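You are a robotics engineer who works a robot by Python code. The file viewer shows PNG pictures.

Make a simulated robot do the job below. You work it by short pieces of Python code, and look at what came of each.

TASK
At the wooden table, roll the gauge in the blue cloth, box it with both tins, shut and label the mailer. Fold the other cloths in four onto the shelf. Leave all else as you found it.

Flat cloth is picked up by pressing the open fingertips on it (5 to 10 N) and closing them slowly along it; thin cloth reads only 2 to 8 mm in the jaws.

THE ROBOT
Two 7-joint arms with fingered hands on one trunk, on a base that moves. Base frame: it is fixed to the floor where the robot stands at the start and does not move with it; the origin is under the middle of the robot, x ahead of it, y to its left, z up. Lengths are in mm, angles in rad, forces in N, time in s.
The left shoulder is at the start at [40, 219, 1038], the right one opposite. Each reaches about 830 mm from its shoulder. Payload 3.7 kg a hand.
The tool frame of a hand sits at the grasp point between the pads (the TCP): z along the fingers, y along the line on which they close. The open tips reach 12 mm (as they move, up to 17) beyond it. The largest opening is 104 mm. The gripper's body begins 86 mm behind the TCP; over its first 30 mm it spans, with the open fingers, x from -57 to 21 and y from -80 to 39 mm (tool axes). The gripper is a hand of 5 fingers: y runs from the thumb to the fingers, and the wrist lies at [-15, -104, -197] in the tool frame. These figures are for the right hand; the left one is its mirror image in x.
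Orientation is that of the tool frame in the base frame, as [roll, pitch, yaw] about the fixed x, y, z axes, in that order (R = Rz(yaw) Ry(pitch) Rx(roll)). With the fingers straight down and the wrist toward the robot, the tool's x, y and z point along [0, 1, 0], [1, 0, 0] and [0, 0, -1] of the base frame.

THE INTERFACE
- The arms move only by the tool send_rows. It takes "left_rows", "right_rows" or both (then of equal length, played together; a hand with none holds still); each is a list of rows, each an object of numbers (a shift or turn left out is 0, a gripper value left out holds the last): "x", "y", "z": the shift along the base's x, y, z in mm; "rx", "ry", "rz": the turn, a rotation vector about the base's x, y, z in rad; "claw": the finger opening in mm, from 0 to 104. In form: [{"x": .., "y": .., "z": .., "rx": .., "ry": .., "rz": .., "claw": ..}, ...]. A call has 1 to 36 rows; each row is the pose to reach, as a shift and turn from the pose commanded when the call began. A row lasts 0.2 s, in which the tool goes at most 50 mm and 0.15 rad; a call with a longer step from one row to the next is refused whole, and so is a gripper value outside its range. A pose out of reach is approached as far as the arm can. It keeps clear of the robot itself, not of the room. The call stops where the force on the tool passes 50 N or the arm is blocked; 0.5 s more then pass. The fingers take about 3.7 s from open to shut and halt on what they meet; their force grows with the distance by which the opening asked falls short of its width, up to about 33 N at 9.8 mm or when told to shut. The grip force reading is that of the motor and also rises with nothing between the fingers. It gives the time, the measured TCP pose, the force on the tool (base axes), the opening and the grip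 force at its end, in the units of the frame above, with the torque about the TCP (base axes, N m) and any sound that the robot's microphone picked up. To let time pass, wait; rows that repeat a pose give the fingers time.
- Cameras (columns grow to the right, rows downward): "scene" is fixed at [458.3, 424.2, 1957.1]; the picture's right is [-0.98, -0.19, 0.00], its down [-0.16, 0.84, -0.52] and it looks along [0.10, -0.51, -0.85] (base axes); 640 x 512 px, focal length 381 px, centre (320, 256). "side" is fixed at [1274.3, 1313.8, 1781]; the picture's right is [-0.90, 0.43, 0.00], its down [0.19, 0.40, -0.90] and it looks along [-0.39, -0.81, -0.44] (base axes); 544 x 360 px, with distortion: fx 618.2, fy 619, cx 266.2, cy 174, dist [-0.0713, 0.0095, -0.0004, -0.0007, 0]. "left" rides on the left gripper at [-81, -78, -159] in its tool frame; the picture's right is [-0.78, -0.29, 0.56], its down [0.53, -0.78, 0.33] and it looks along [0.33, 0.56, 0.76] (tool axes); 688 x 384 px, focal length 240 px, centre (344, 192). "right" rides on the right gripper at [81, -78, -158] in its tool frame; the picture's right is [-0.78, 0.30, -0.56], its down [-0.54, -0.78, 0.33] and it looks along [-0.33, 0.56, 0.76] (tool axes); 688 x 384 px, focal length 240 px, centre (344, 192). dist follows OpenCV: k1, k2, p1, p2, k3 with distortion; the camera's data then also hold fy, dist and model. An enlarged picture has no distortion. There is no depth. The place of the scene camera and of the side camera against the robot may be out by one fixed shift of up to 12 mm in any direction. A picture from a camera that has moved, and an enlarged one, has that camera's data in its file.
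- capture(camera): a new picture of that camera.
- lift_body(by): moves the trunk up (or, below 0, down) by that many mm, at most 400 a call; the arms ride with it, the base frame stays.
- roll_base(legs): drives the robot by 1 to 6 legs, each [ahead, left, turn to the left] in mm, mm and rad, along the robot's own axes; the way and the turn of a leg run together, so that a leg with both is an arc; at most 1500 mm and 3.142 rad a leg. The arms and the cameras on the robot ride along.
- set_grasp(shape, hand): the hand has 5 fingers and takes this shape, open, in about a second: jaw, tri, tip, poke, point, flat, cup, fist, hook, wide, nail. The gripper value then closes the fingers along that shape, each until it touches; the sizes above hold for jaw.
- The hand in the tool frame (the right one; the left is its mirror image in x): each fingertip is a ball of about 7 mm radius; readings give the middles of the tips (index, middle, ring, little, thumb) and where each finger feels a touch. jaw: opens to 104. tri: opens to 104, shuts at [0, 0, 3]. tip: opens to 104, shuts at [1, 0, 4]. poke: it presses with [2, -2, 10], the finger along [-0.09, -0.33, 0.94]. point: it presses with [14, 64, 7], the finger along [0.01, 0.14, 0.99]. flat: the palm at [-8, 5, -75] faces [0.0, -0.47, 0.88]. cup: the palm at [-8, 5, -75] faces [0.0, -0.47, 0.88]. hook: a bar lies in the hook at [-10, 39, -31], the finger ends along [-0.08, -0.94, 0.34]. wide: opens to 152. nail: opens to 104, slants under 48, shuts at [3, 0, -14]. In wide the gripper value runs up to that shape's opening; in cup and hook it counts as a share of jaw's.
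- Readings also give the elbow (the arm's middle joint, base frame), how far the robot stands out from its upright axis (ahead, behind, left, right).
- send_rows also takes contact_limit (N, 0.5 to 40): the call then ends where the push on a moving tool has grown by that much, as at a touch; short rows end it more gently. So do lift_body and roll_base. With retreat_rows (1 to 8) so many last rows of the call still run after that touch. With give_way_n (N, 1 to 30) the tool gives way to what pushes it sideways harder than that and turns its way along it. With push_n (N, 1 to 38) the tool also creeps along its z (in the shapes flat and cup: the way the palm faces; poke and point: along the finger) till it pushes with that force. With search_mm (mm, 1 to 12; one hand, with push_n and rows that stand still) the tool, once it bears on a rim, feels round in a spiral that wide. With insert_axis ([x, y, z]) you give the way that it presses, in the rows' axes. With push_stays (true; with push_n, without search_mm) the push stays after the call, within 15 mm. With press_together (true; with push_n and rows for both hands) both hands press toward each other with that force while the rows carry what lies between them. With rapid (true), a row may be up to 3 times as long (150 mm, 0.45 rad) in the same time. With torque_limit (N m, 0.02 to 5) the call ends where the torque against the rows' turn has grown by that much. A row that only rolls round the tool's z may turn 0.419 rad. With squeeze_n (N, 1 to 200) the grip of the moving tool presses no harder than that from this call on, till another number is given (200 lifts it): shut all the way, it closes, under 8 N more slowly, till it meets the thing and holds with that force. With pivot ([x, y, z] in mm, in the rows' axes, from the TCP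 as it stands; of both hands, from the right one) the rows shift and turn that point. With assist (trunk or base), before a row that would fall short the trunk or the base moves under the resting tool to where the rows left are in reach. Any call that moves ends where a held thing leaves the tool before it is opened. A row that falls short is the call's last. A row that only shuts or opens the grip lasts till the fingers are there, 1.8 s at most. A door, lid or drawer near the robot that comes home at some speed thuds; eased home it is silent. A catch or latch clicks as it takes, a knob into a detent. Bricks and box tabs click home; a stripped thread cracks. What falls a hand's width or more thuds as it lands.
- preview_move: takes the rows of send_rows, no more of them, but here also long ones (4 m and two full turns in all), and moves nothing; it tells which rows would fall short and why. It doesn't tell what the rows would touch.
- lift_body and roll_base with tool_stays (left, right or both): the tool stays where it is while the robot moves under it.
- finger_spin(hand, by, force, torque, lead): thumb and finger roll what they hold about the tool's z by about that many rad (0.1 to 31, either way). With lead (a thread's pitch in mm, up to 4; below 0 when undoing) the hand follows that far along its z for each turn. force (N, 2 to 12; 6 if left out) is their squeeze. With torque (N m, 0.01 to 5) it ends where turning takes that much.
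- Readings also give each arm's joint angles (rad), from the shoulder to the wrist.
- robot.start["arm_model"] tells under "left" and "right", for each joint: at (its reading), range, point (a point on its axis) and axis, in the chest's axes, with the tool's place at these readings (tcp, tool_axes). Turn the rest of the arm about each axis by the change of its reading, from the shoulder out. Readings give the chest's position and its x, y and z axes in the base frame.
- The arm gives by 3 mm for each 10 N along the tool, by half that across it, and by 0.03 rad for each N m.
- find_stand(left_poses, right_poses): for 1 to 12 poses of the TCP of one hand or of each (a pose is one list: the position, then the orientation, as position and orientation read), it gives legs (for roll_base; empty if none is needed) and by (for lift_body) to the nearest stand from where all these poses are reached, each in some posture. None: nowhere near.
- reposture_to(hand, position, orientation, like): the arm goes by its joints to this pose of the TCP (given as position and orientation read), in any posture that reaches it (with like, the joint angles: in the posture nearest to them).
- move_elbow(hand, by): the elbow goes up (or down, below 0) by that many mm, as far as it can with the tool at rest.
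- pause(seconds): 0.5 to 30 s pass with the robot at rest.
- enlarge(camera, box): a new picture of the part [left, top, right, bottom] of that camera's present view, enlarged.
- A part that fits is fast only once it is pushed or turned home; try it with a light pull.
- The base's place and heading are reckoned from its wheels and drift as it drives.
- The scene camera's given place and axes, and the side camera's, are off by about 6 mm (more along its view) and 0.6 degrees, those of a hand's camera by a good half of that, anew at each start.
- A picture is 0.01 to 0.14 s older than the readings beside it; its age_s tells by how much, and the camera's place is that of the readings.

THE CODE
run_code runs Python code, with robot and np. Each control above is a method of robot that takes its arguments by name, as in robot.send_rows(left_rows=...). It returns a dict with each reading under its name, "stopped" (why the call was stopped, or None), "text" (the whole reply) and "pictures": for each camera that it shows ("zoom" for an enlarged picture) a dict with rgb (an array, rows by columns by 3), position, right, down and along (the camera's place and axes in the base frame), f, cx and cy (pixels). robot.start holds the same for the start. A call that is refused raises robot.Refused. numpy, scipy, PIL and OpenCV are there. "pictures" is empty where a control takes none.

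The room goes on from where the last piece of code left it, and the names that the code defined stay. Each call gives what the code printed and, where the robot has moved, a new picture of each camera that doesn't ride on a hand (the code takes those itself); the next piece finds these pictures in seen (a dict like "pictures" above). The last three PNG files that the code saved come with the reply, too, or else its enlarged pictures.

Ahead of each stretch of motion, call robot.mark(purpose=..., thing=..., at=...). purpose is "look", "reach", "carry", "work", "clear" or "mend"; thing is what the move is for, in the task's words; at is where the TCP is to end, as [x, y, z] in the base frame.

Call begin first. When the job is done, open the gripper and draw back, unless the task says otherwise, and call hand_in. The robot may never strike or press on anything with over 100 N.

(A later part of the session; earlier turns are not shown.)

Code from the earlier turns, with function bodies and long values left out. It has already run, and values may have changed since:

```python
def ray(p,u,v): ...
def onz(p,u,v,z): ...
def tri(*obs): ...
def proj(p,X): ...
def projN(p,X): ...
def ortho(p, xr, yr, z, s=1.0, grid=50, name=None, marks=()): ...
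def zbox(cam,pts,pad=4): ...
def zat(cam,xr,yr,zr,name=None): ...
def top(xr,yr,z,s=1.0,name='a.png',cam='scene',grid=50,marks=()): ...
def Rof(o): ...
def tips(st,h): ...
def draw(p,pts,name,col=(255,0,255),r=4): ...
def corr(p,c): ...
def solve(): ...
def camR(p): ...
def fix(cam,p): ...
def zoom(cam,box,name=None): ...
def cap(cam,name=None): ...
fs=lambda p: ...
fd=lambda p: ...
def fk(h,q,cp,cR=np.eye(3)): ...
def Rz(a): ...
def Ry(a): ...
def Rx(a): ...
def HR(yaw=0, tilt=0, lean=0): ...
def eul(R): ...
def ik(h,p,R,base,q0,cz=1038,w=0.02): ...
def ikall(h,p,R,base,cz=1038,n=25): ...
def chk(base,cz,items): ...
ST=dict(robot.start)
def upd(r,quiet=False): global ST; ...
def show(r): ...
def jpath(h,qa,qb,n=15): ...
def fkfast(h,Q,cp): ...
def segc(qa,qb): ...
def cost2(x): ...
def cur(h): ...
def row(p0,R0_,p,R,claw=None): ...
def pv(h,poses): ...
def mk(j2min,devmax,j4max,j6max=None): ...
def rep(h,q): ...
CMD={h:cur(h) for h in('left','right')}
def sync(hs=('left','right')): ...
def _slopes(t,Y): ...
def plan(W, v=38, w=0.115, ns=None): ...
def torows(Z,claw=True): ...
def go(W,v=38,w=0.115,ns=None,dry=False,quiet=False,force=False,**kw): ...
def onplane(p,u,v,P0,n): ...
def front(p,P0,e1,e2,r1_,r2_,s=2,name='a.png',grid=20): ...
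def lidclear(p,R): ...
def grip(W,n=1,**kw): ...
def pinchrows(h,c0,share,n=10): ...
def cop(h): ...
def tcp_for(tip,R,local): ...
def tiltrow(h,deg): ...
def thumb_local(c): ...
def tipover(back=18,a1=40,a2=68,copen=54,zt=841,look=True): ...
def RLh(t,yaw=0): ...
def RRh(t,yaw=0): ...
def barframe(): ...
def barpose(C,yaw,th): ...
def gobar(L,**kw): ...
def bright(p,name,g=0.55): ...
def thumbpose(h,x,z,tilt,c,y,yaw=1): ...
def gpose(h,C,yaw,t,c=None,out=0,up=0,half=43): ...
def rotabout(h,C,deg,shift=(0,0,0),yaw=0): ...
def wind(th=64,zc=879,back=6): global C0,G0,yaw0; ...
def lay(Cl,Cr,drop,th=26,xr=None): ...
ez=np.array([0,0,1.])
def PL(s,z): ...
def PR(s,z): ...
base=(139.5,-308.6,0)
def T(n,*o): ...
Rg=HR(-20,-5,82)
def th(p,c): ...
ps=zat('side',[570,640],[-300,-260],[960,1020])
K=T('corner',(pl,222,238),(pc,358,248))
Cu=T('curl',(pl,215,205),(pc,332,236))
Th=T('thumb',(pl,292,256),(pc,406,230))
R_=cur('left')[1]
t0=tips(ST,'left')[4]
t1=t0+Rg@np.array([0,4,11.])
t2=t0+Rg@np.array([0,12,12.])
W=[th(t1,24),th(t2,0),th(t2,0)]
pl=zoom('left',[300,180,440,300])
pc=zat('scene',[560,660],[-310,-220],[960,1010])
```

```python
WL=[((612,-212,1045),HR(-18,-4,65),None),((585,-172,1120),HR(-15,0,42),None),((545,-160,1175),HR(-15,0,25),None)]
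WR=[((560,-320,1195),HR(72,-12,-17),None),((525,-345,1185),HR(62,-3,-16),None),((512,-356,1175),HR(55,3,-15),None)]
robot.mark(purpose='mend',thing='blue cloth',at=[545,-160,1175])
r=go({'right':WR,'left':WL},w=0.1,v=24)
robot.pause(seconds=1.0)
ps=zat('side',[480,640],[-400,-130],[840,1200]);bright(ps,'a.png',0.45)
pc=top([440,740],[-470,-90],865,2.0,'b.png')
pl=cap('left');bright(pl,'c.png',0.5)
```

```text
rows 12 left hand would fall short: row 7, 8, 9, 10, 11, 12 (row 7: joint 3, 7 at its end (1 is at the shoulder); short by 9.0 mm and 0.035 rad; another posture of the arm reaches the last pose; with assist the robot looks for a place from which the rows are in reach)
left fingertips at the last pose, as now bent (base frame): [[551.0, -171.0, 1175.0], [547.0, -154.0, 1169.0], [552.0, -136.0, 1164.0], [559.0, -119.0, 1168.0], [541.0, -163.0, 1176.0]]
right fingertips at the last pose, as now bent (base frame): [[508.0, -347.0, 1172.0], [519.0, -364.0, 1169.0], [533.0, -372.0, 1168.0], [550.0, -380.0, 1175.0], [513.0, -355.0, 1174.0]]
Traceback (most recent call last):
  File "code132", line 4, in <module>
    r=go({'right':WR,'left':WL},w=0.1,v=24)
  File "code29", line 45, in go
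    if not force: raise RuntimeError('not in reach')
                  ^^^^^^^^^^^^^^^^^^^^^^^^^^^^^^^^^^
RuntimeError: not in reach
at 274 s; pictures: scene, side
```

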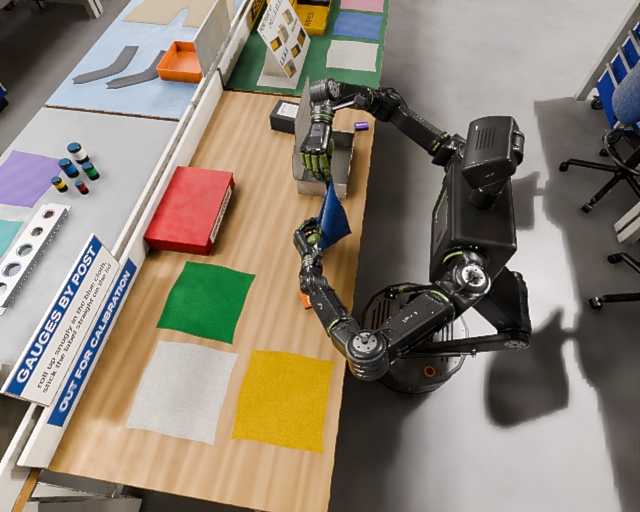

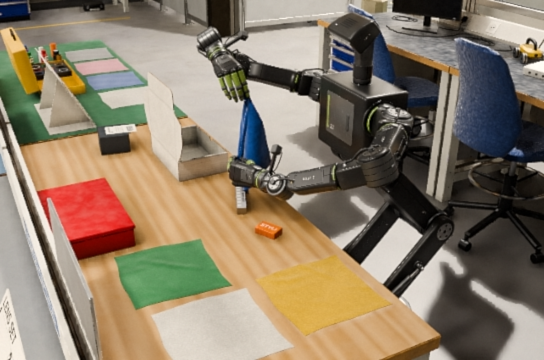

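```python
cands={
'A':[((612,-212,1045),HR(-5,-10,60),None),((590,-172,1115),HR(-3,-18,40),None),((555,-160,1175),HR(-10,-15,25),None)],
'B':[((612,-212,1045),HR(5,-10,55),None),((590,-172,1115),HR(5,-10,30),None),((555,-160,1175),HR(-10,-5,25),None)],
'C':[((612,-225,1030),HR(0,-5,45),None),((590,-180,1105),HR(0,-5,25),None),((555,-160,1175),HR(-10,-5,25),None)],
'D':[((612,-212,1045),HR(-15,-25,65),None),((590,-172,1115),HR(-10,-35,40),None),((555,-160,1175),HR(-10,-20,25),None)],
'E':[((612,-212,1045),HR(10,-25,65),None),((590,-172,1115),HR(10,-30,40),None),((555,-160,1175),HR(-5,-20,25),None)]}
for k,W in cands.items():
    print(k);go({'left':W},w=0.1,v=24,dry=True)
```

```text
A
rows 12 every row is in reach
B
rows 15 every row is in reach
C
rows 16 every row is in reach
D
rows 15 every row is in reach
E
rows 17 every row is in reach
at 277 s; pictures: scene, side
```

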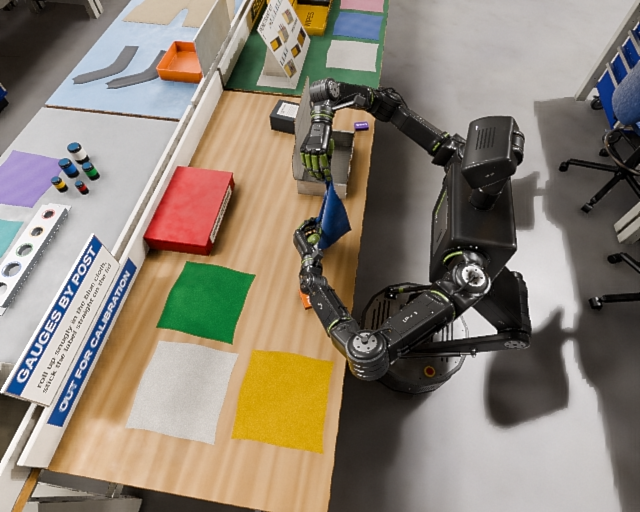

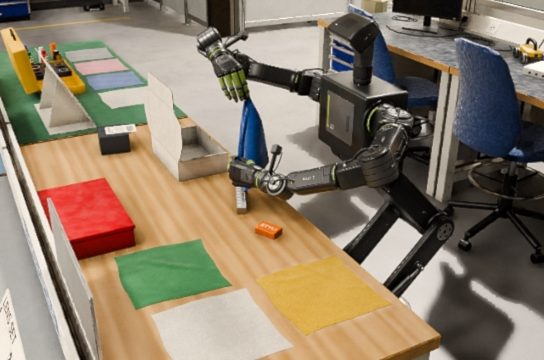

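```python
WL=cands['A']
WR=[((560,-320,1195),HR(72,-12,-17),None),((530,-345,1185),HR(62,-3,-16),None),((520,-356,1175),HR(55,3,-15),None)]
robot.mark(purpose='mend',thing='blue cloth',at=[555,-160,1175])
r=go({'right':WR,'left':WL},w=0.1,v=24)
ps=zat('side',[480,640],[-400,-130],[840,1200]);bright(ps,'a.png',0.45)
pc=top([440,740],[-470,-90],865,2.0,'b.png')
pl=cap('left');bright(pl,'c.png',0.5)
```

```text
t 280.2 stopped: None base [139.5, -308.6, -0.004] chest [141.2, -305.9, 1106.6]
  left [553.7, -161.2, 1174.8] [2.856, 0.417, 1.28] F [-0.3, -2.9, -0.1] w 0.3 33.0 q [ 2.8   1.08 -2.19  2.15  1.83 -0.82  1.02] elb [248.0, 184.0, 1257.0]
  right [520.7, -356.3, 1175.4] [-3.084, -0.26, 2.511] F [-0.1, 2.4, 0.2] w 0.0 32.6 q [ 2.07  0.67 -1.36  1.71  2.15 -1.37  0.34] elb [404.9, -708.0, 1237.2]
  | left joints allow a turn about the tool's z of: [3.491, -2.793]
  | right joints allow a turn about the tool's z of: [2.443, -1.571]
at 281 s; pictures: scene, side, a.png, b.png, c.png
```

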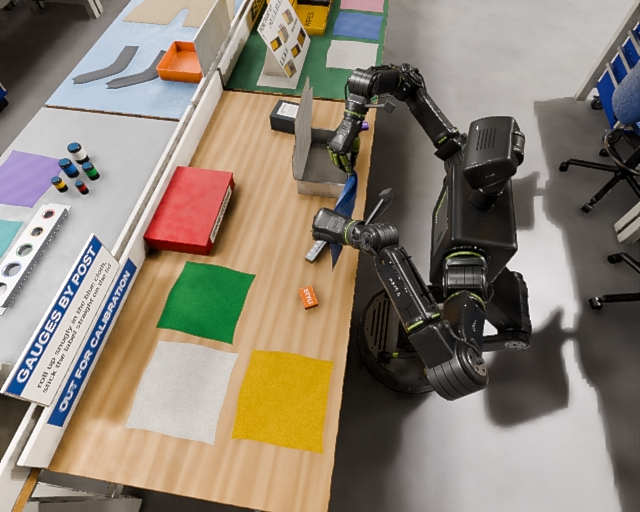

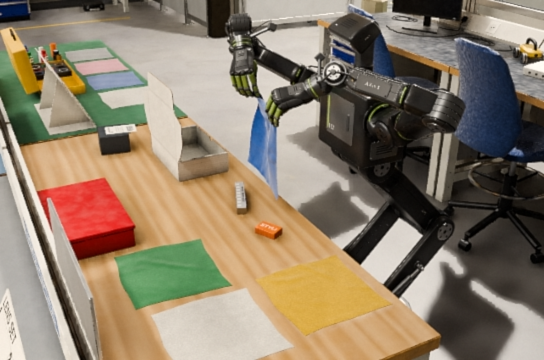

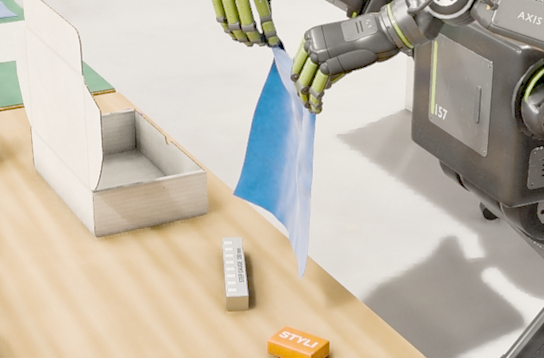

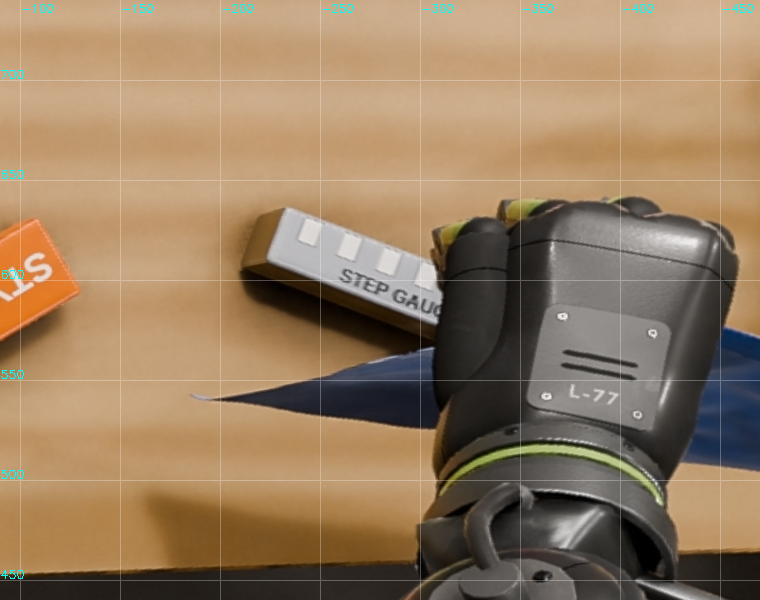

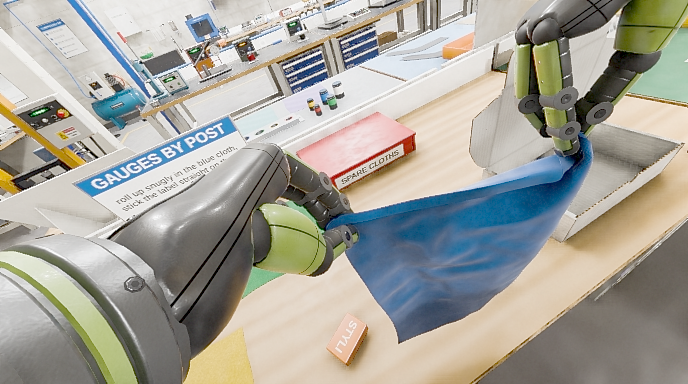

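```python
pl=zoom('left',[470,100,650,260]);bright(pl,'a.png',0.45)
pr=cap('right');bright(pr,'b.png',0.5)
ps=zoom('side',[215,140,305,225]);bright(ps,'c.png',0.5)
```

```text
at 284 s; pictures: a.png, b.png, c.png
```

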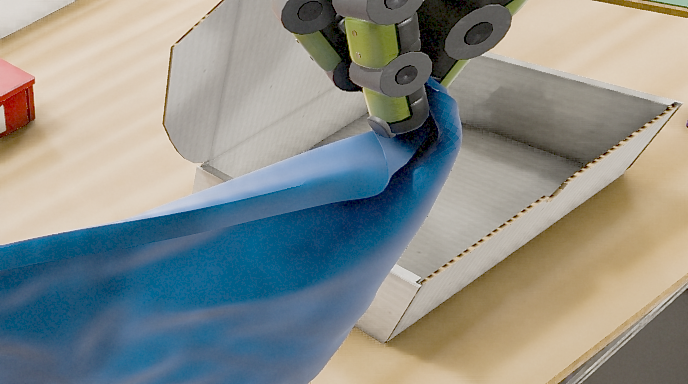

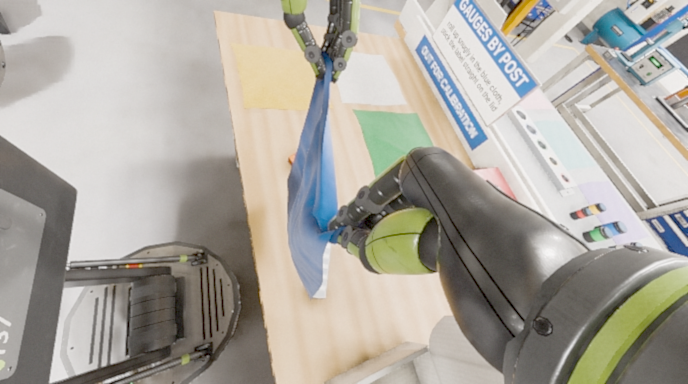

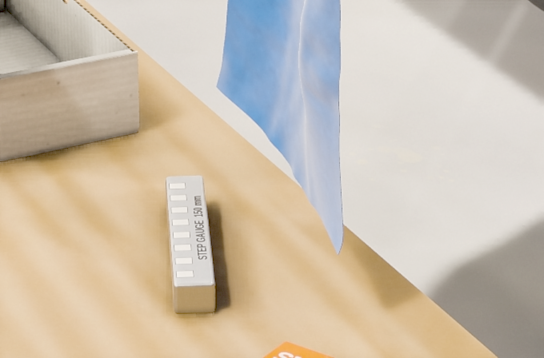

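```python
for nm,uv in dict(LF=(174,286),LR=(215,285),RF=(166,177),RR=(202,176)).items(): print(nm,onz(ps,*uv,865.5).round(1))
print('bottom',onz(ps,174,313,840).round(1),onz(ps,215,312,840).round(1))
P0=cur('right')[0]
T('right low',(ps,217,86),(pr,326,297))
pl0=cap('left');P0=cur('left')[0]
T('left low',(ps,338,254),(pl0,399,343))
```

```text
LF [ 637.8 -232.5  865.5]
LR [ 610.1 -221.3  865.5]
RF [ 573.6 -400.   865.5]
RR [ 547.1 -389.6  865.5]
bottom [ 636.1 -237.5  840. ] [ 608.2 -226.2  840. ]
right low [ 543. -395.  944.] [11.2, 11.2] dist from pinch 236
left low [ 538. -172.  900.] [2.7, 2.7] dist from pinch 276
at 288 s; pictures: none, as the robot has not moved
```

```python
GC=np.array([592,-311.5,0]);nn=np.array([0.937,-0.35,0]);aa=np.array([0.35,0.937,0])
OFF={'left':np.array([2,-5,0.]),'right':np.array([0,-5,0.])}
def SA(h,s,a,z): return GC+nn*s+aa*a+ez*z+OFF[h]
WL=[((432,-152,1150),HR(0,15,22),None),((430,-152,1040),HR(0,28,20),None),(SA('left',-78,108,1008),HR(-10,18,20),None),(SA('left',-5,108,953),HR(-17,8,18),None),(SA('left',42,108,898),HR(-20,0,16),None),(SA('left',57,108,866),HR(-20,0,15),None)]
WR=[((436,-341,1122),HR(62,15,-15),None),((434,-341,1012),HR(62,20,-15),None),(SA('right',-85,-82,983),HR(52,12,-15),None),(SA('right',-22,-82,938),HR(44,6,-15),None),(SA('right',17,-82,898),HR(38,0,-15),None),(SA('right',32,-82,877),HR(36,0,-15),None)]
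for a,b in zip(WL,WR): print(np.round(a[0]),np.round(b[0]),np.linalg.norm(np.array(a[0])-b[0]).round())
go({'right':WR,'left':WL},w=0.11,v=28,dry=True)
qg=np.array(ST['left_joint angles']);chk(base,1107,[(i,'left',w[0],w[1]) for i,w in enumerate(WL)])
qg=np.array(ST['right_joint angles']);chk(base,1107,[(i,'right',w[0],w[1]) for i,w in enumerate(WR)])
```

```text
[ 432 -152 1150] [ 436 -341 1122] 191.0
[ 430 -152 1040] [ 434 -341 1012] 191.0
[ 559. -188. 1008.] [ 484. -364.  983.] 193.0
[ 627. -214.  953.] [ 543. -386.  938.] 192.0
[ 671. -230.  898.] [ 579. -399.  898.] 193.0
[ 685. -235.  866.] [ 593. -405.  877.] 193.0
rows 24 every row is in reach
base (139.5, -308.6, 0) 1107
   0 err 0 m 0.31 [ 2.21  1.09 -1.28  2.2   2.06 -1.61  1.44] elb [ 307.  184. 1209.] wr [ 377.  -64. 1348.]
   1 err 0 m 0.20 [ 1.97  1.14 -1.43  2.32  1.96 -1.49  1.43] elb [ 317.  192. 1168.] wr [ 422.  -70. 1248.]
   2 err 0 m 0.53 [ 1.76  0.9  -1.45  1.99  1.67 -1.33  1.11] elb [ 387.  148. 1150.] wr [ 530. -100. 1212.]
   3 err 0 m 0.66 [ 1.52  0.79 -1.37  1.85  1.41 -1.19  0.91] elb [ 416.  123. 1099.] wr [ 575. -119. 1149.]
   4 err 0 m 0.76 [ 1.28  0.71 -1.26  1.76  1.16 -1.07  0.78] elb [ 423.  103. 1041.] wr [ 597. -130. 1083.]
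   5 err 0 m 0.83 [ 1.2   0.65 -1.24  1.68  1.09 -1.04  0.74] elb [ 427.   89. 1019.] wr [ 609. -138. 1053.]
base (139.5, -308.6, 0) 1107
   0 err 0 m 0.54 [ 1.97  0.59 -1.27  1.93  2.14 -1.47  0.52] elb [ 428. -688. 1221.] wr [ 469. -418. 1329.]
   1 err 0 m 0.43 [ 1.81  0.6  -1.42  2.09  1.94 -1.35  0.56] elb [ 443. -690. 1175.] wr [ 476. -402. 1223.]
   2 err 0 m 0.40 [ 1.65  0.77 -1.38  2.11  1.75 -1.25  0.57] elb [ 420. -732. 1132.] wr [ 496. -454. 1187.]
   3 err 0 m 0.47 [ 1.44  0.85 -1.31  2.05  1.54 -1.16  0.52] elb [ 401. -751. 1083.] wr [ 528. -491. 1134.]
   4 err 0 m 0.50 [ 1.21  0.89 -1.21  2.02  1.34 -1.05  0.51] elb [ 382. -760. 1040.] wr [ 537. -515. 1085.]
   5 err 0 m 0.55 [ 1.15  0.87 -1.19  1.97  1.29 -1.03  0.5 ] elb [ 380. -757. 1026.] wr [ 547. -519. 1064.]
at 291 s; pictures: scene, side
```

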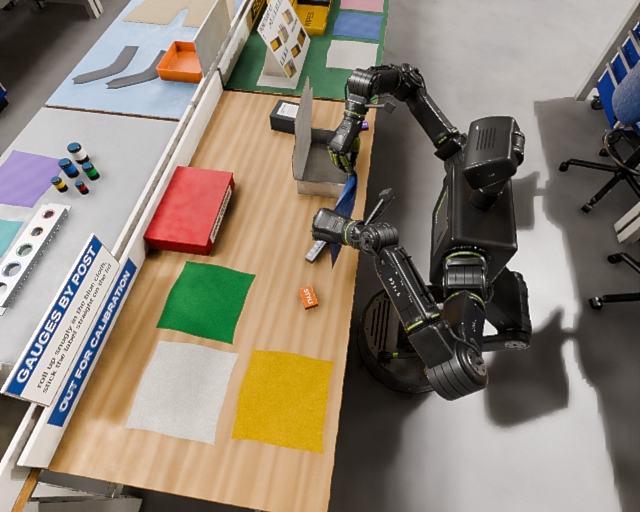

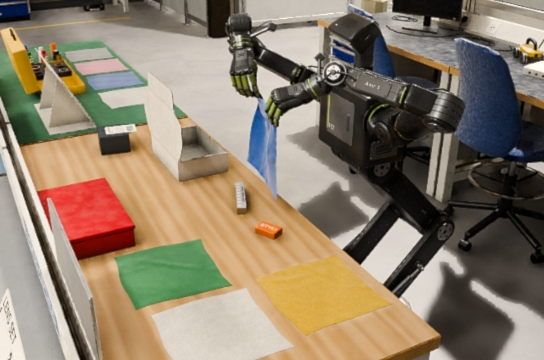

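```python
WL[0]=((418,-150,1152),HR(0,17,22),None);WL[1]=((420,-150,1040),HR(0,30,20),None)
WR[0]=((418,-339,1128),HR(62,15,-15),None);WR[1]=((418,-339,1012),HR(62,20,-15),None)
robot.mark(purpose='mend',thing='blue cloth',at=[420,-150,1040])
r=go({'right':WR[:2],'left':WL[:2]},w=0.09,v=[16,20])
ps=zat('side',[400,640],[-400,-130],[760,1060]);bright(ps,'a.png',0.45)
pl=cap('left');bright(pl,'b.png',0.5)
pr=cap('right');bright(pr,'c.png',0.5)
```

```text
t 295.0 stopped: None base [139.5, -308.6, -0.004] chest [141.1, -305.9, 1108.0]
  left [419.5, -150.5, 1040.2] [-2.591, 0.299, 1.752] F [0.2, -1.0, 0.1] w 0.3 33.0 q [ 2.39  1.14 -1.89  2.34  2.08 -1.34  1.37] elb [290.0, 191.9, 1213.9]
  right [418.5, -339.3, 1011.9] [-2.783, -0.247, 2.559] F [-0.9, 1.0, 0.0] w 0.0 33.0 q [ 1.95  0.61 -1.56  2.14  2.01 -1.22  0.57] elb [430.1, -692.8, 1208.8]
  | left joints allow a turn about the tool's z of: [4.014, -2.269]
  | right joints allow a turn about the tool's z of: [2.793, -2.618]
at 295 s; pictures: scene, side, a.png, b.png, c.png
```

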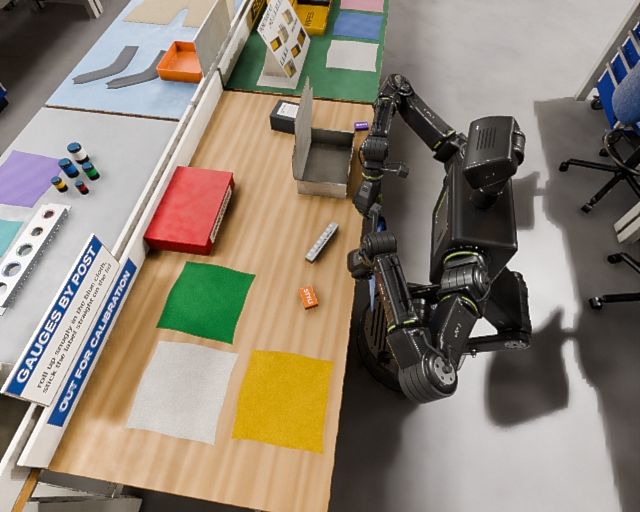

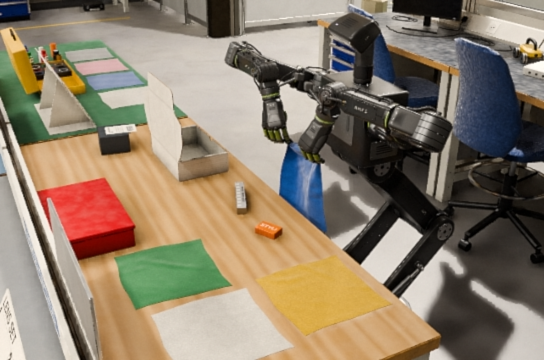

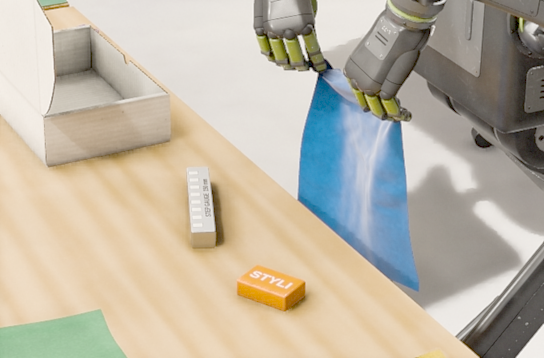

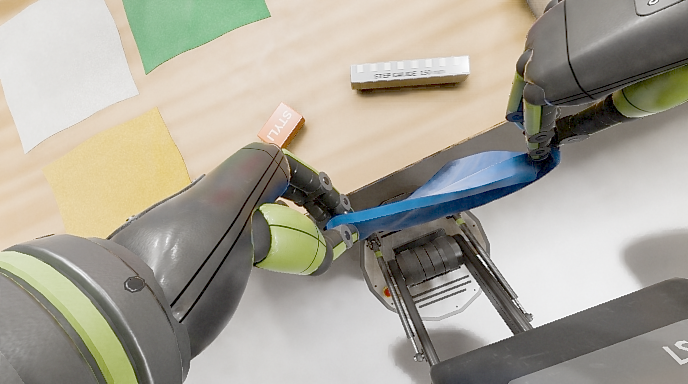

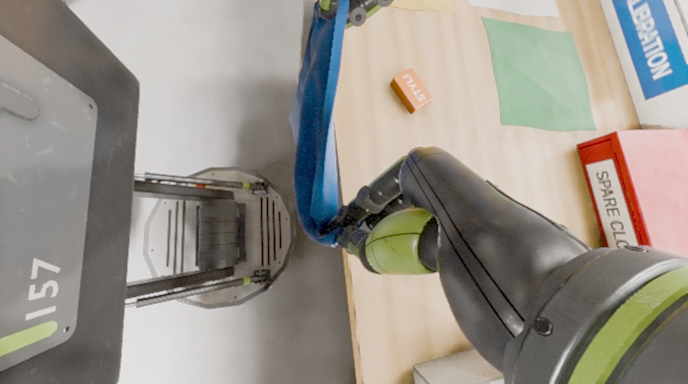

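```python
robot.mark(purpose='work',thing='blue cloth',at=[float(v) for v in WL[-1][0]])
r=go({'right':WR[2:],'left':WL[2:]},w=0.09,v=[22,18,14,10])
ps=zat('side',[440,720],[-430,-130],[800,920]);bright(ps,'a.png',0.45)
pl=cap('left');bright(pl,'b.png',0.5)
pr=cap('right');bright(pr,'c.png',0.5)
```

```text
t 301.1 stopped: None base [139.5, -308.6, -0.004] chest [142.6, -307.0, 1108.6]
  left [685.0, -235.3, 865.9] [-3.142, 0.263, 1.22] F [0.0, -0.1, 0.0] w 0.3 33.2 q [ 1.77  0.64 -2.02  1.7   1.31 -0.59  1.  ] elb [444.0, 85.9, 1151.9]
  right [593.8, -404.6, 876.9] [-3.14, -0.258, 2.194] F [-0.3, 0.0, -0.1] w 0.0 32.9 q [ 1.6   0.9  -1.76  1.98  1.4  -0.74  0.61] elb [391.0, -762.9, 1112.3]
  | left joints allow a turn about the tool's z of: [0.175, -2.618]
  | right joints allow a turn about the tool's z of: [2.618, -3.142]
at 301 s; pictures: scene, side, a.png, b.png, c.png
```

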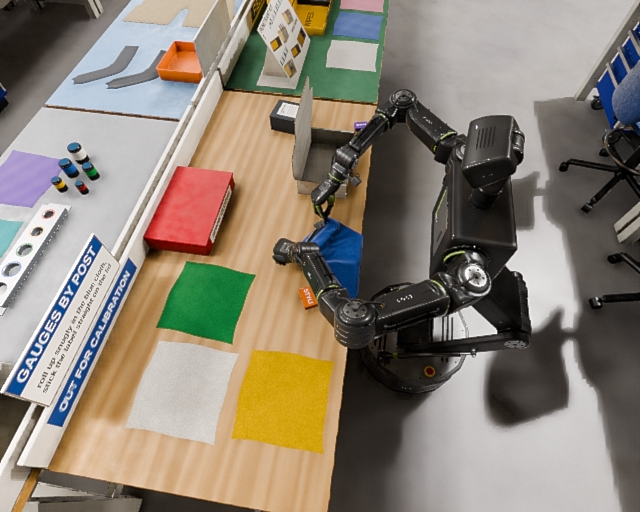

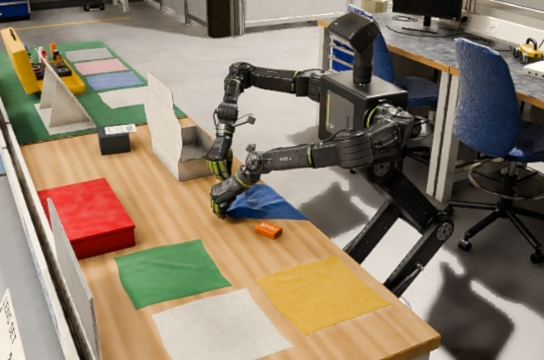

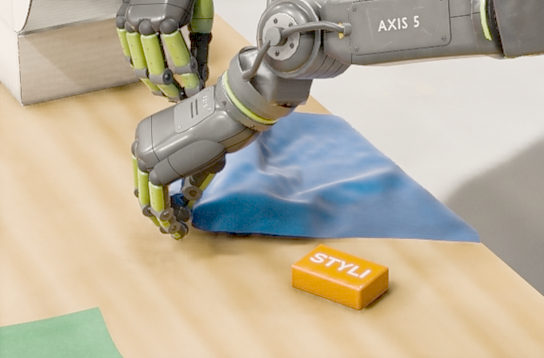

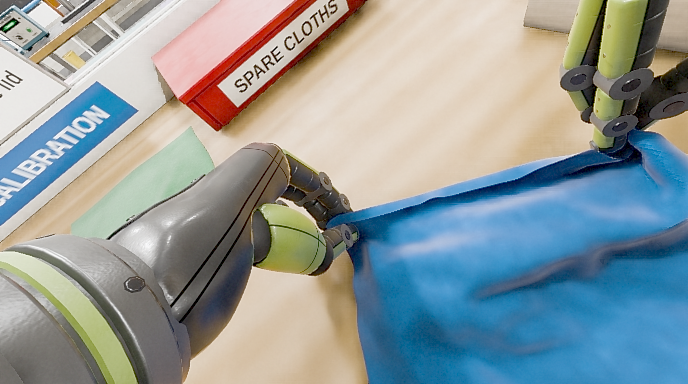

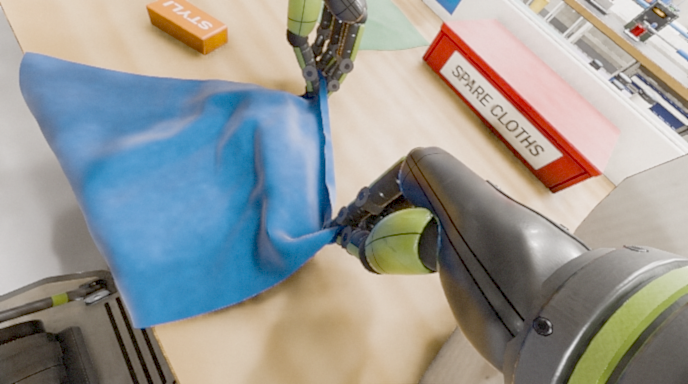

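```python
def sa(X): d=X-GC;return np.round([d@nn,d@aa,X[2]])
for uv,z in [((25,53),841),((120,72),841),((215,82),850),((137,328),841),((220,308),841),((275,285),850)]: print('r',uv,sa(onz(pr,*uv,z)))
for uv,z in [((480,241),841),((330,239),841),((240,233),845),((335,116),841)]: print('s',uv,sa(onz(ps,*uv,z)))
pc=top([420,740],[-480,-90],850,2.0,'a.png',marks=[GC+nn*i*14+aa*j*89 for i in(-1,1) for j in(-1,1)])
```

```text
r (25, 53) [-201.  128.  841.]
r (120, 72) [-136.  116.  841.]
r (215, 82) [-55. 104. 850.]
r (137, 328) [-106. -113.  841.]
r (220, 308) [ -59. -113.  841.]
r (275, 285) [ -21. -107.  850.]
s (480, 241) [-200.  140.  841.]
s (330, 239) [-71. 126. 841.]
s (240, 233) [  6. 116. 845.]
s (335, 116) [ -97. -109.  841.]
at 301 s; pictures: a.png
```

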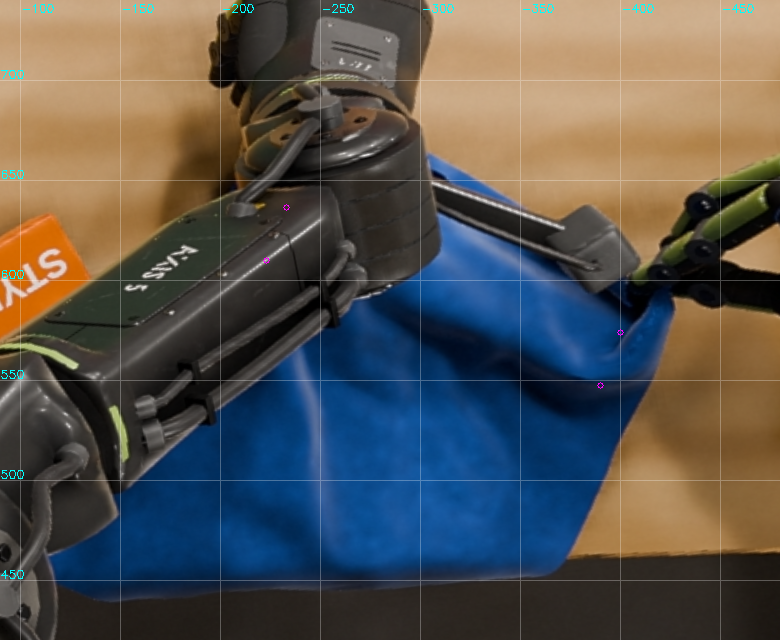

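```python
CG=GC+ez*853.5+np.array([1,-5,0])
pL,RL=CMD['left'];pR,RR=CMD['right']
gl=gpose('left',CG+ez*58,-20.5,0,56);gr=gpose('right',CG+ez*58,-20.5,0,56)
robot.mark(purpose='reach',thing='gauge',at=[float(v) for v in gl[0]])
r=go({'left':[(pL+nn*2+ez*1,RL,18),(pL+nn*3+ez*36,RL,30),gl],
      'right':[(pR+nn*3-aa*6,RR,18),(pR+nn*6-aa*10+ez*34,RR,30),gr]},ns=[3,2,2],v=25)
ps=zat('side',[540,700],[-430,-180],[830,920]);bright(ps,'a.png',0.45)
pl=cap('left');bright(pl,'b.png',0.5)
pr=cap('right');bright(pr,'c.png',0.5)
```

```text
t 304.2 stopped: None base [139.5, -308.6, -0.004] chest [142.3, -306.5, 1107.5]
  left [607.9, -276.2, 917.9] [-3.141, 0.26, 0.97] F [0.3, -0.1, 0.0] w 54.6 0.1 q [ 1.9   0.66 -1.99  1.92  1.47 -0.64  0.84] elb [433.1, 91.1, 1184.1]
  right [578.9, -356.3, 916.9] [3.14, -0.26, 1.454] F [-0.3, -0.2, 0.0] w 54.9 0.0 q [ 1.69  0.64 -1.71  2.22  0.91 -1.35  1.89] elb [443.9, -699.0, 1136.9]
  | left joints allow a turn about the tool's z of: [3.142, -2.967]
  | right joints allow a turn about the tool's z of: [1.396, -1.047]
at 304 s; pictures: scene, side, a.png, b.png, c.png
```

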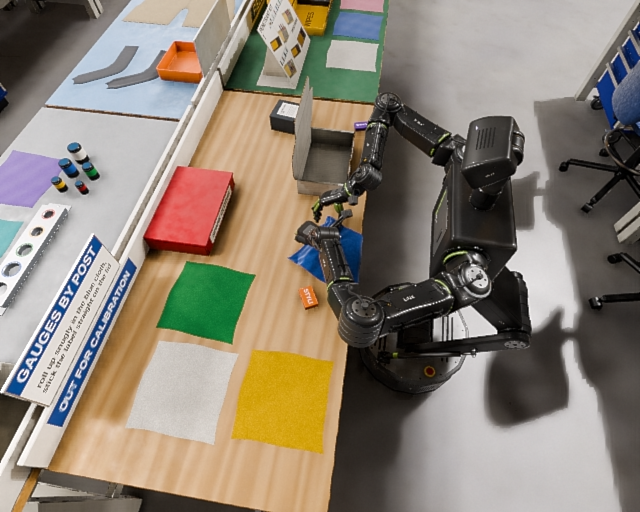

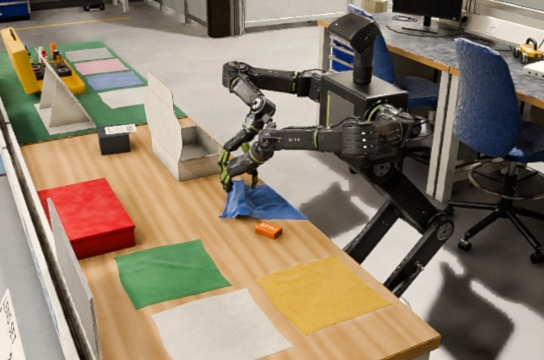

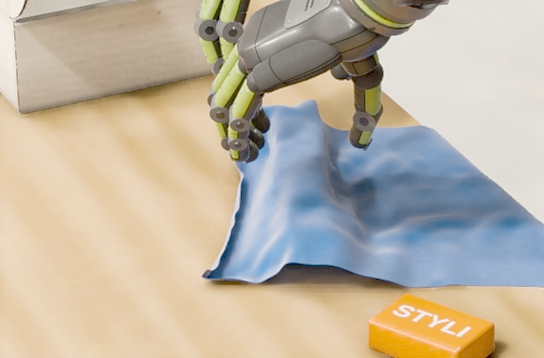

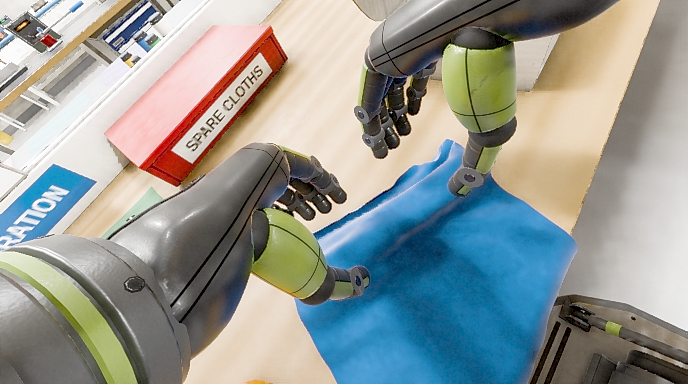

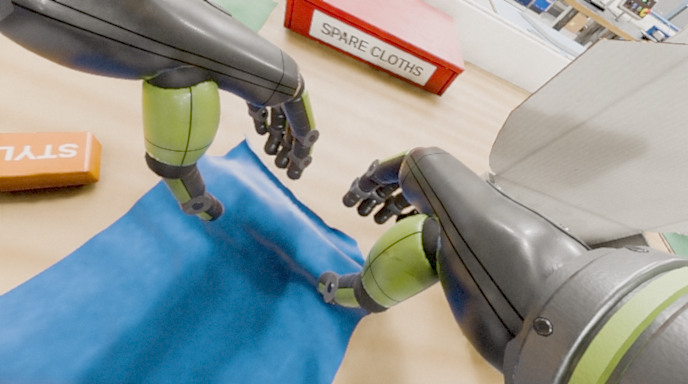

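```python
for uv,z in [((204,278),843),((236,215),845),((240,172),848)]: print('hem',uv,sa(onz(ps,*uv,z)))
robot.mark(purpose='reach',thing='gauge',at=[float(v) for v in gpose('left',CG,-20.5,0)[0]])
r=go({h:[gpose(h,CG+ez*26,-20.5,0,45),gpose(h,CG,-20.5,0,44)] for h in('left','right')},v=[16,9],contact_limit=10)
if not r['stopped']:
    r=grip({'left':0,'right':0},n=5)
ps=zat('side',[540,700],[-430,-180],[830,920]);bright(ps,'a.png',0.45)
pl=zoom('left',[250,110,560,330]);bright(pl,'b.png',0.5)
pr=zoom('right',[150,110,460,330]);bright(pr,'c.png',0.5)
```

```text
hem (204, 278) [ 71. 107. 843.]
hem (236, 215) [ 47.  24. 845.]
hem (240, 172) [ 42. -35. 848.]
t 306.9 stopped: None base [139.5, -308.6, -0.004] chest [142.4, -306.5, 1107.3]
  left [607.6, -275.9, 858.9] [-3.14, 0.258, 0.971] F [0.2, -0.3, -0.1] w 44.5 0.0 q [ 1.76  0.64 -2.02  1.9   1.27 -0.57  0.94] elb [443.1, 87.0, 1150.0]
  right [578.6, -356.4, 858.7] [3.141, -0.26, 1.457] F [0.0, -0.2, -0.1] w 45.1 0.0 q [ 1.57  0.62 -1.8   2.19  0.73 -1.3   1.94] elb [446.9, -696.9, 1103.0]
  | left joints allow a turn about the tool's z of: [0.175, -2.967]
  | right joints allow a turn about the tool's z of: [1.396, -1.222]
t 310.2 stopped: None base [139.5, -308.6, -0.004] chest [142.1, -306.5, 1107.3]
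  left [607.7, -275.2, 859.1] [-3.138, 0.258, 0.971] F [-1.3, 3.2, 0.9] w 20.2 33.0 q [ 1.77  0.64 -2.02  1.9   1.28 -0.57  0.93] elb [443.1, 87.0, 1150.0]
  right [578.4, -357.3, 859.7] [3.14, -0.258, 1.458] F [-8.3, -0.6, 1.7] w 6.7 33.1 q [ 1.57  0.63 -1.8   2.2   0.73 -1.3   1.94] elb [446.9, -697.9, 1102.8]
  | left_mean force: [0.64, 0.69, 0.71]
  | left_touch: [[-5.3, 16.0, 4.1], [9.5, 13.2, 4.6], -, -, [-1.4, -16.2, 3.2]]
  | right_mean force: [-0.74, -0.68, 0.75]
  | right_touch: [[7.7, 9.2, 6.4], [-7.3, 5.3, 7.5], -, -, [3.2, -22.9, 4.3]]
  | left joints allow a turn about the tool's z of: [0.175, -2.967]
  | right joints allow a turn about the tool's z of: [1.396, -1.222]
at 311 s; pictures: scene, side, a.png, b.png, c.png
```

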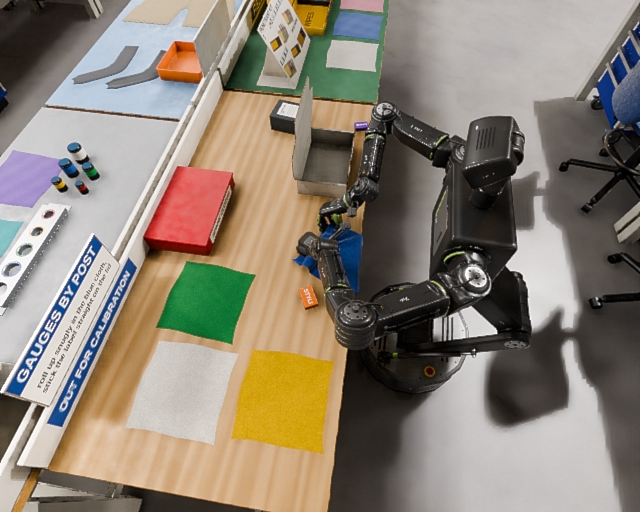

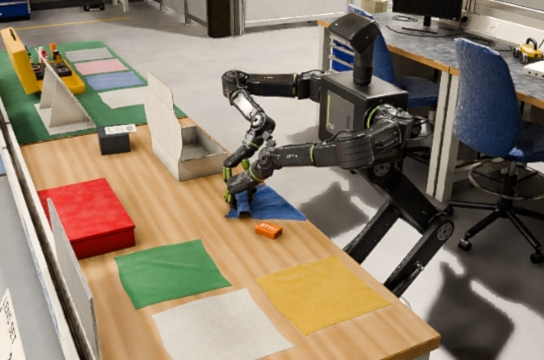

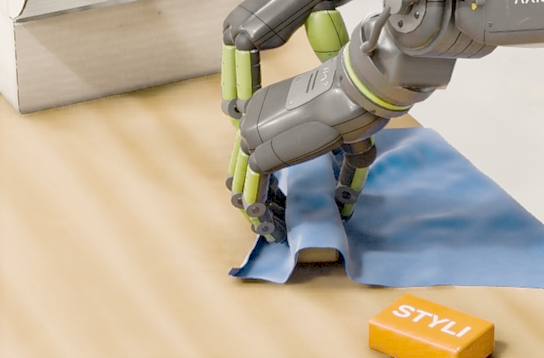

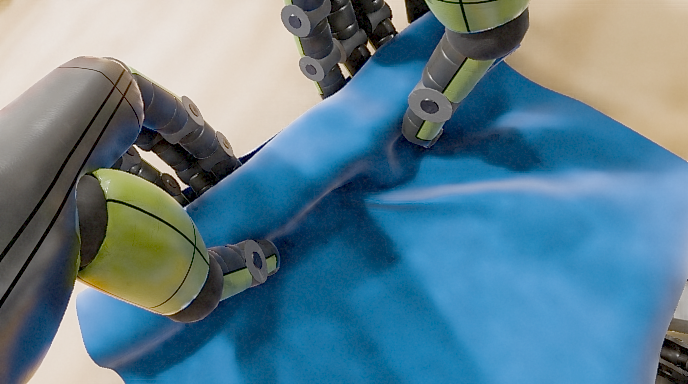

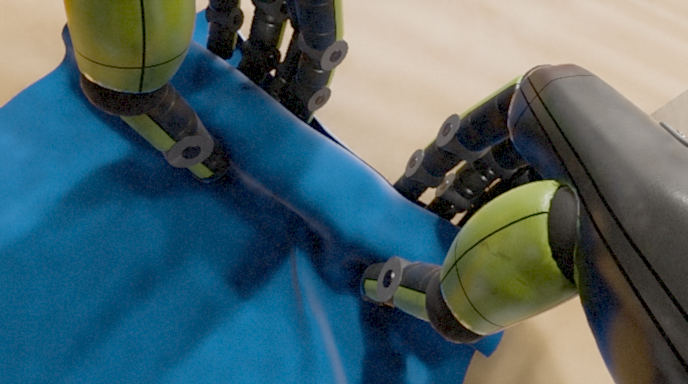

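```python
for h in('left','right'):
    R_=cur(h)[1];t=[np.array(x) for x in ST[h+'_touch'] if x is not None and not isinstance(x,str)]
    print(h,[sa(cur(h)[0]+R_@x-OFF[h]) for x in t])
```

```text
left [array([ 12.,  34., 856.]), array([ 13.,  48., 852.]), array([-18.,  45., 856.])]
right [array([  8., -32., 855.]), array([  8., -47., 851.]), array([-22., -44., 856.])]
at 311 s; pictures: none, as the robot has not moved
```

```python
sync(['left','right'])
C0,yaw0=barframe();G0={h:CMD[h] for h in('left','right')};print(C0,yaw0)
robot.mark(purpose='work',thing='gauge',at=[772,-258,1066])
r=gobar([(C0+ez*30,yaw0,0),((625,-312,985),-14,0),((700,-304,1050),-4,0),((772,-302,1062),1,0)],v=[10,24,24,18])
ps=zat('side',[700,820],[-430,-170],[830,1100]);bright(ps,'a.png',0.45)
pl=cap('left');bright(pl,'b.png',0.5)
pr=cap('right');bright(pr,'c.png',0.5)
```

```text
[ 588.56 -314.32  855.18] -25.13955489595373
t 314.9 stopped: None base [139.5, -308.6, -0.004] chest [144.0, -306.8, 1106.4]
  left [772.1, -260.1, 1068.1] [-3.14, 0.264, 1.418] F [-2.5, -1.7, -1.1] w 15.4 33.1 q [ 2.01  0.39 -1.83  1.21  1.75 -0.98  0.78] elb [455.0, 14.0, 1231.0]
  right [782.0, -343.8, 1066.6] [3.138, -0.26, 1.917] F [-4.3, 0.6, -0.6] w 0.0 32.9 q [ 1.8   0.34 -1.46  1.04  1.63 -1.14  0.47] elb [475.9, -612.8, 1178.1]
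  | left_touch: [[-1.1, 13.6, 3.7], [12.1, 12.4, 6.8], -, -, [-3.7, -15.8, 3.1]]
  | right_touch: [[8.6, 9.7, 6.8], [-11.5, 3.9, 7.5], [-25.4, 0.2, 0.2], -, [3.9, -23.3, 6.7]]
  | left joints allow a turn about the tool's z of: [1.222, -1.222]
  | right joints allow a turn about the tool's z of: [1.222, -0.873]
at 315 s; pictures: scene, side, a.png, b.png, c.png
```

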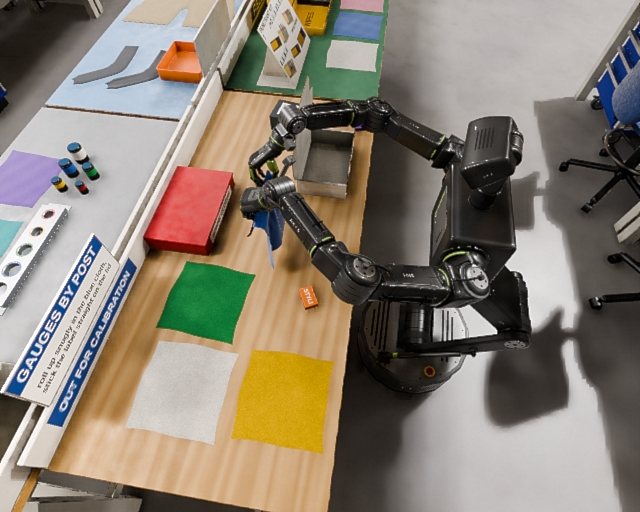

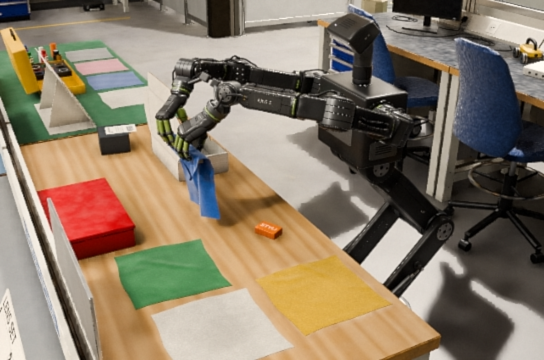

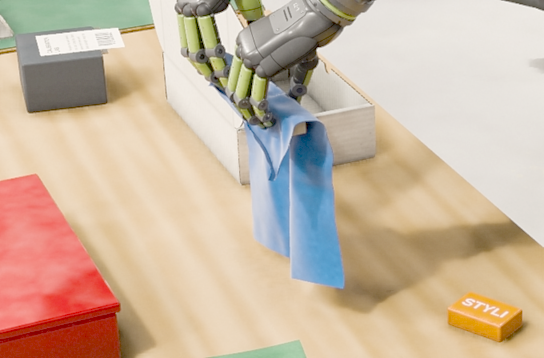

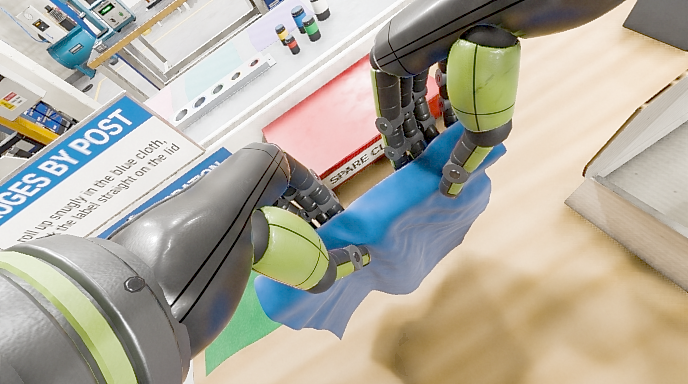

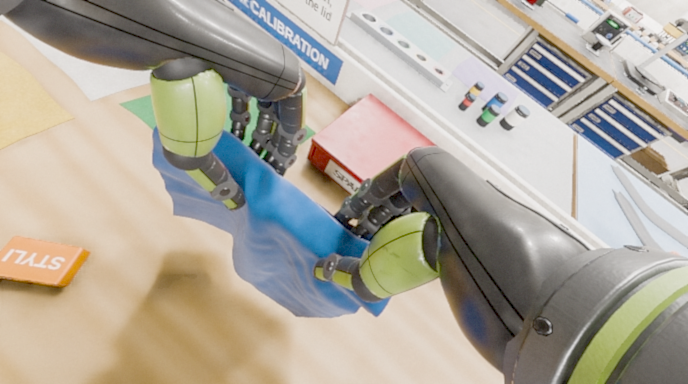

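```python
P0=np.array([757,-180,1060.]);T('hem left',(ps,343,288),(pl,340,338))
robot.mark(purpose='work',thing='gauge',at=[584,-258,862])
r=gobar([((758,-302,1030),1,0),((695,-302,972),1,0),((635,-302,914),1,0),((600,-302,878),1,0),((591,-302,866),1,0)],v=[16,22,22,16,8])
if not r['stopped']: r=gobar([((588,-302,857),1,0)],v=4,contact_limit=6)
ps=zat('side',[560,790],[-430,-170],[830,900]);bright(ps,'a.png',0.45)
pl=cap('left');bright(pl,'b.png',0.5)
pc=top([500,840],[-480,-110],842,1.9,'c.png')
```

```text
hem left [ 733. -161.  884.] [0.9, 0.9] dist from pinch 179
t 319.2 stopped: None base [139.5, -308.6, -0.004] chest [142.1, -306.6, 1106.4]
  left [590.4, -260.8, 873.4] [3.138, 0.266, 1.427] F [0.2, -5.6, -0.2] w 0.0 33.2 q [ 1.87  0.63 -2.09  2.14  0.85 -0.87  1.8 ] elb [439.0, 83.0, 1178.1]
  right [599.9, -342.5, 872.3] [-3.14, -0.267, 1.913] F [-0.1, 5.2, 0.4] w 0.0 32.7 q [ 1.54  0.7  -1.7   2.03  0.98 -0.93  1.27] elb [433.1, -717.2, 1095.9]
  | left joints allow a turn about the tool's z of: [0.873, -2.443]
  | right joints allow a turn about the tool's z of: [2.269, -0.524]
t 320.3 stopped: None base [139.5, -308.6, -0.004] chest [142.0, -306.7, 1106.4]
  left [587.2, -261.4, 864.5] [3.138, 0.266, 1.425] F [0.1, -5.2, -0.4] w 0.0 33.5 q [ 1.85  0.63 -2.09  2.14  0.81 -0.88  1.82] elb [441.1, 82.9, 1171.1]
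  right [596.8, -342.8, 863.0] [-3.14, -0.269, 1.913] F [0.1, 5.2, 0.4] w 0.0 33.5 q [ 1.52  0.71 -1.7   2.04  0.95 -0.93  1.28] elb [431.9, -718.0, 1090.9]
  | left joints allow a turn about the tool's z of: [0.873, -1.92]
  | right joints allow a turn about the tool's z of: [2.094, -0.524]
at 320 s; pictures: scene, side, a.png, b.png, c.png
```

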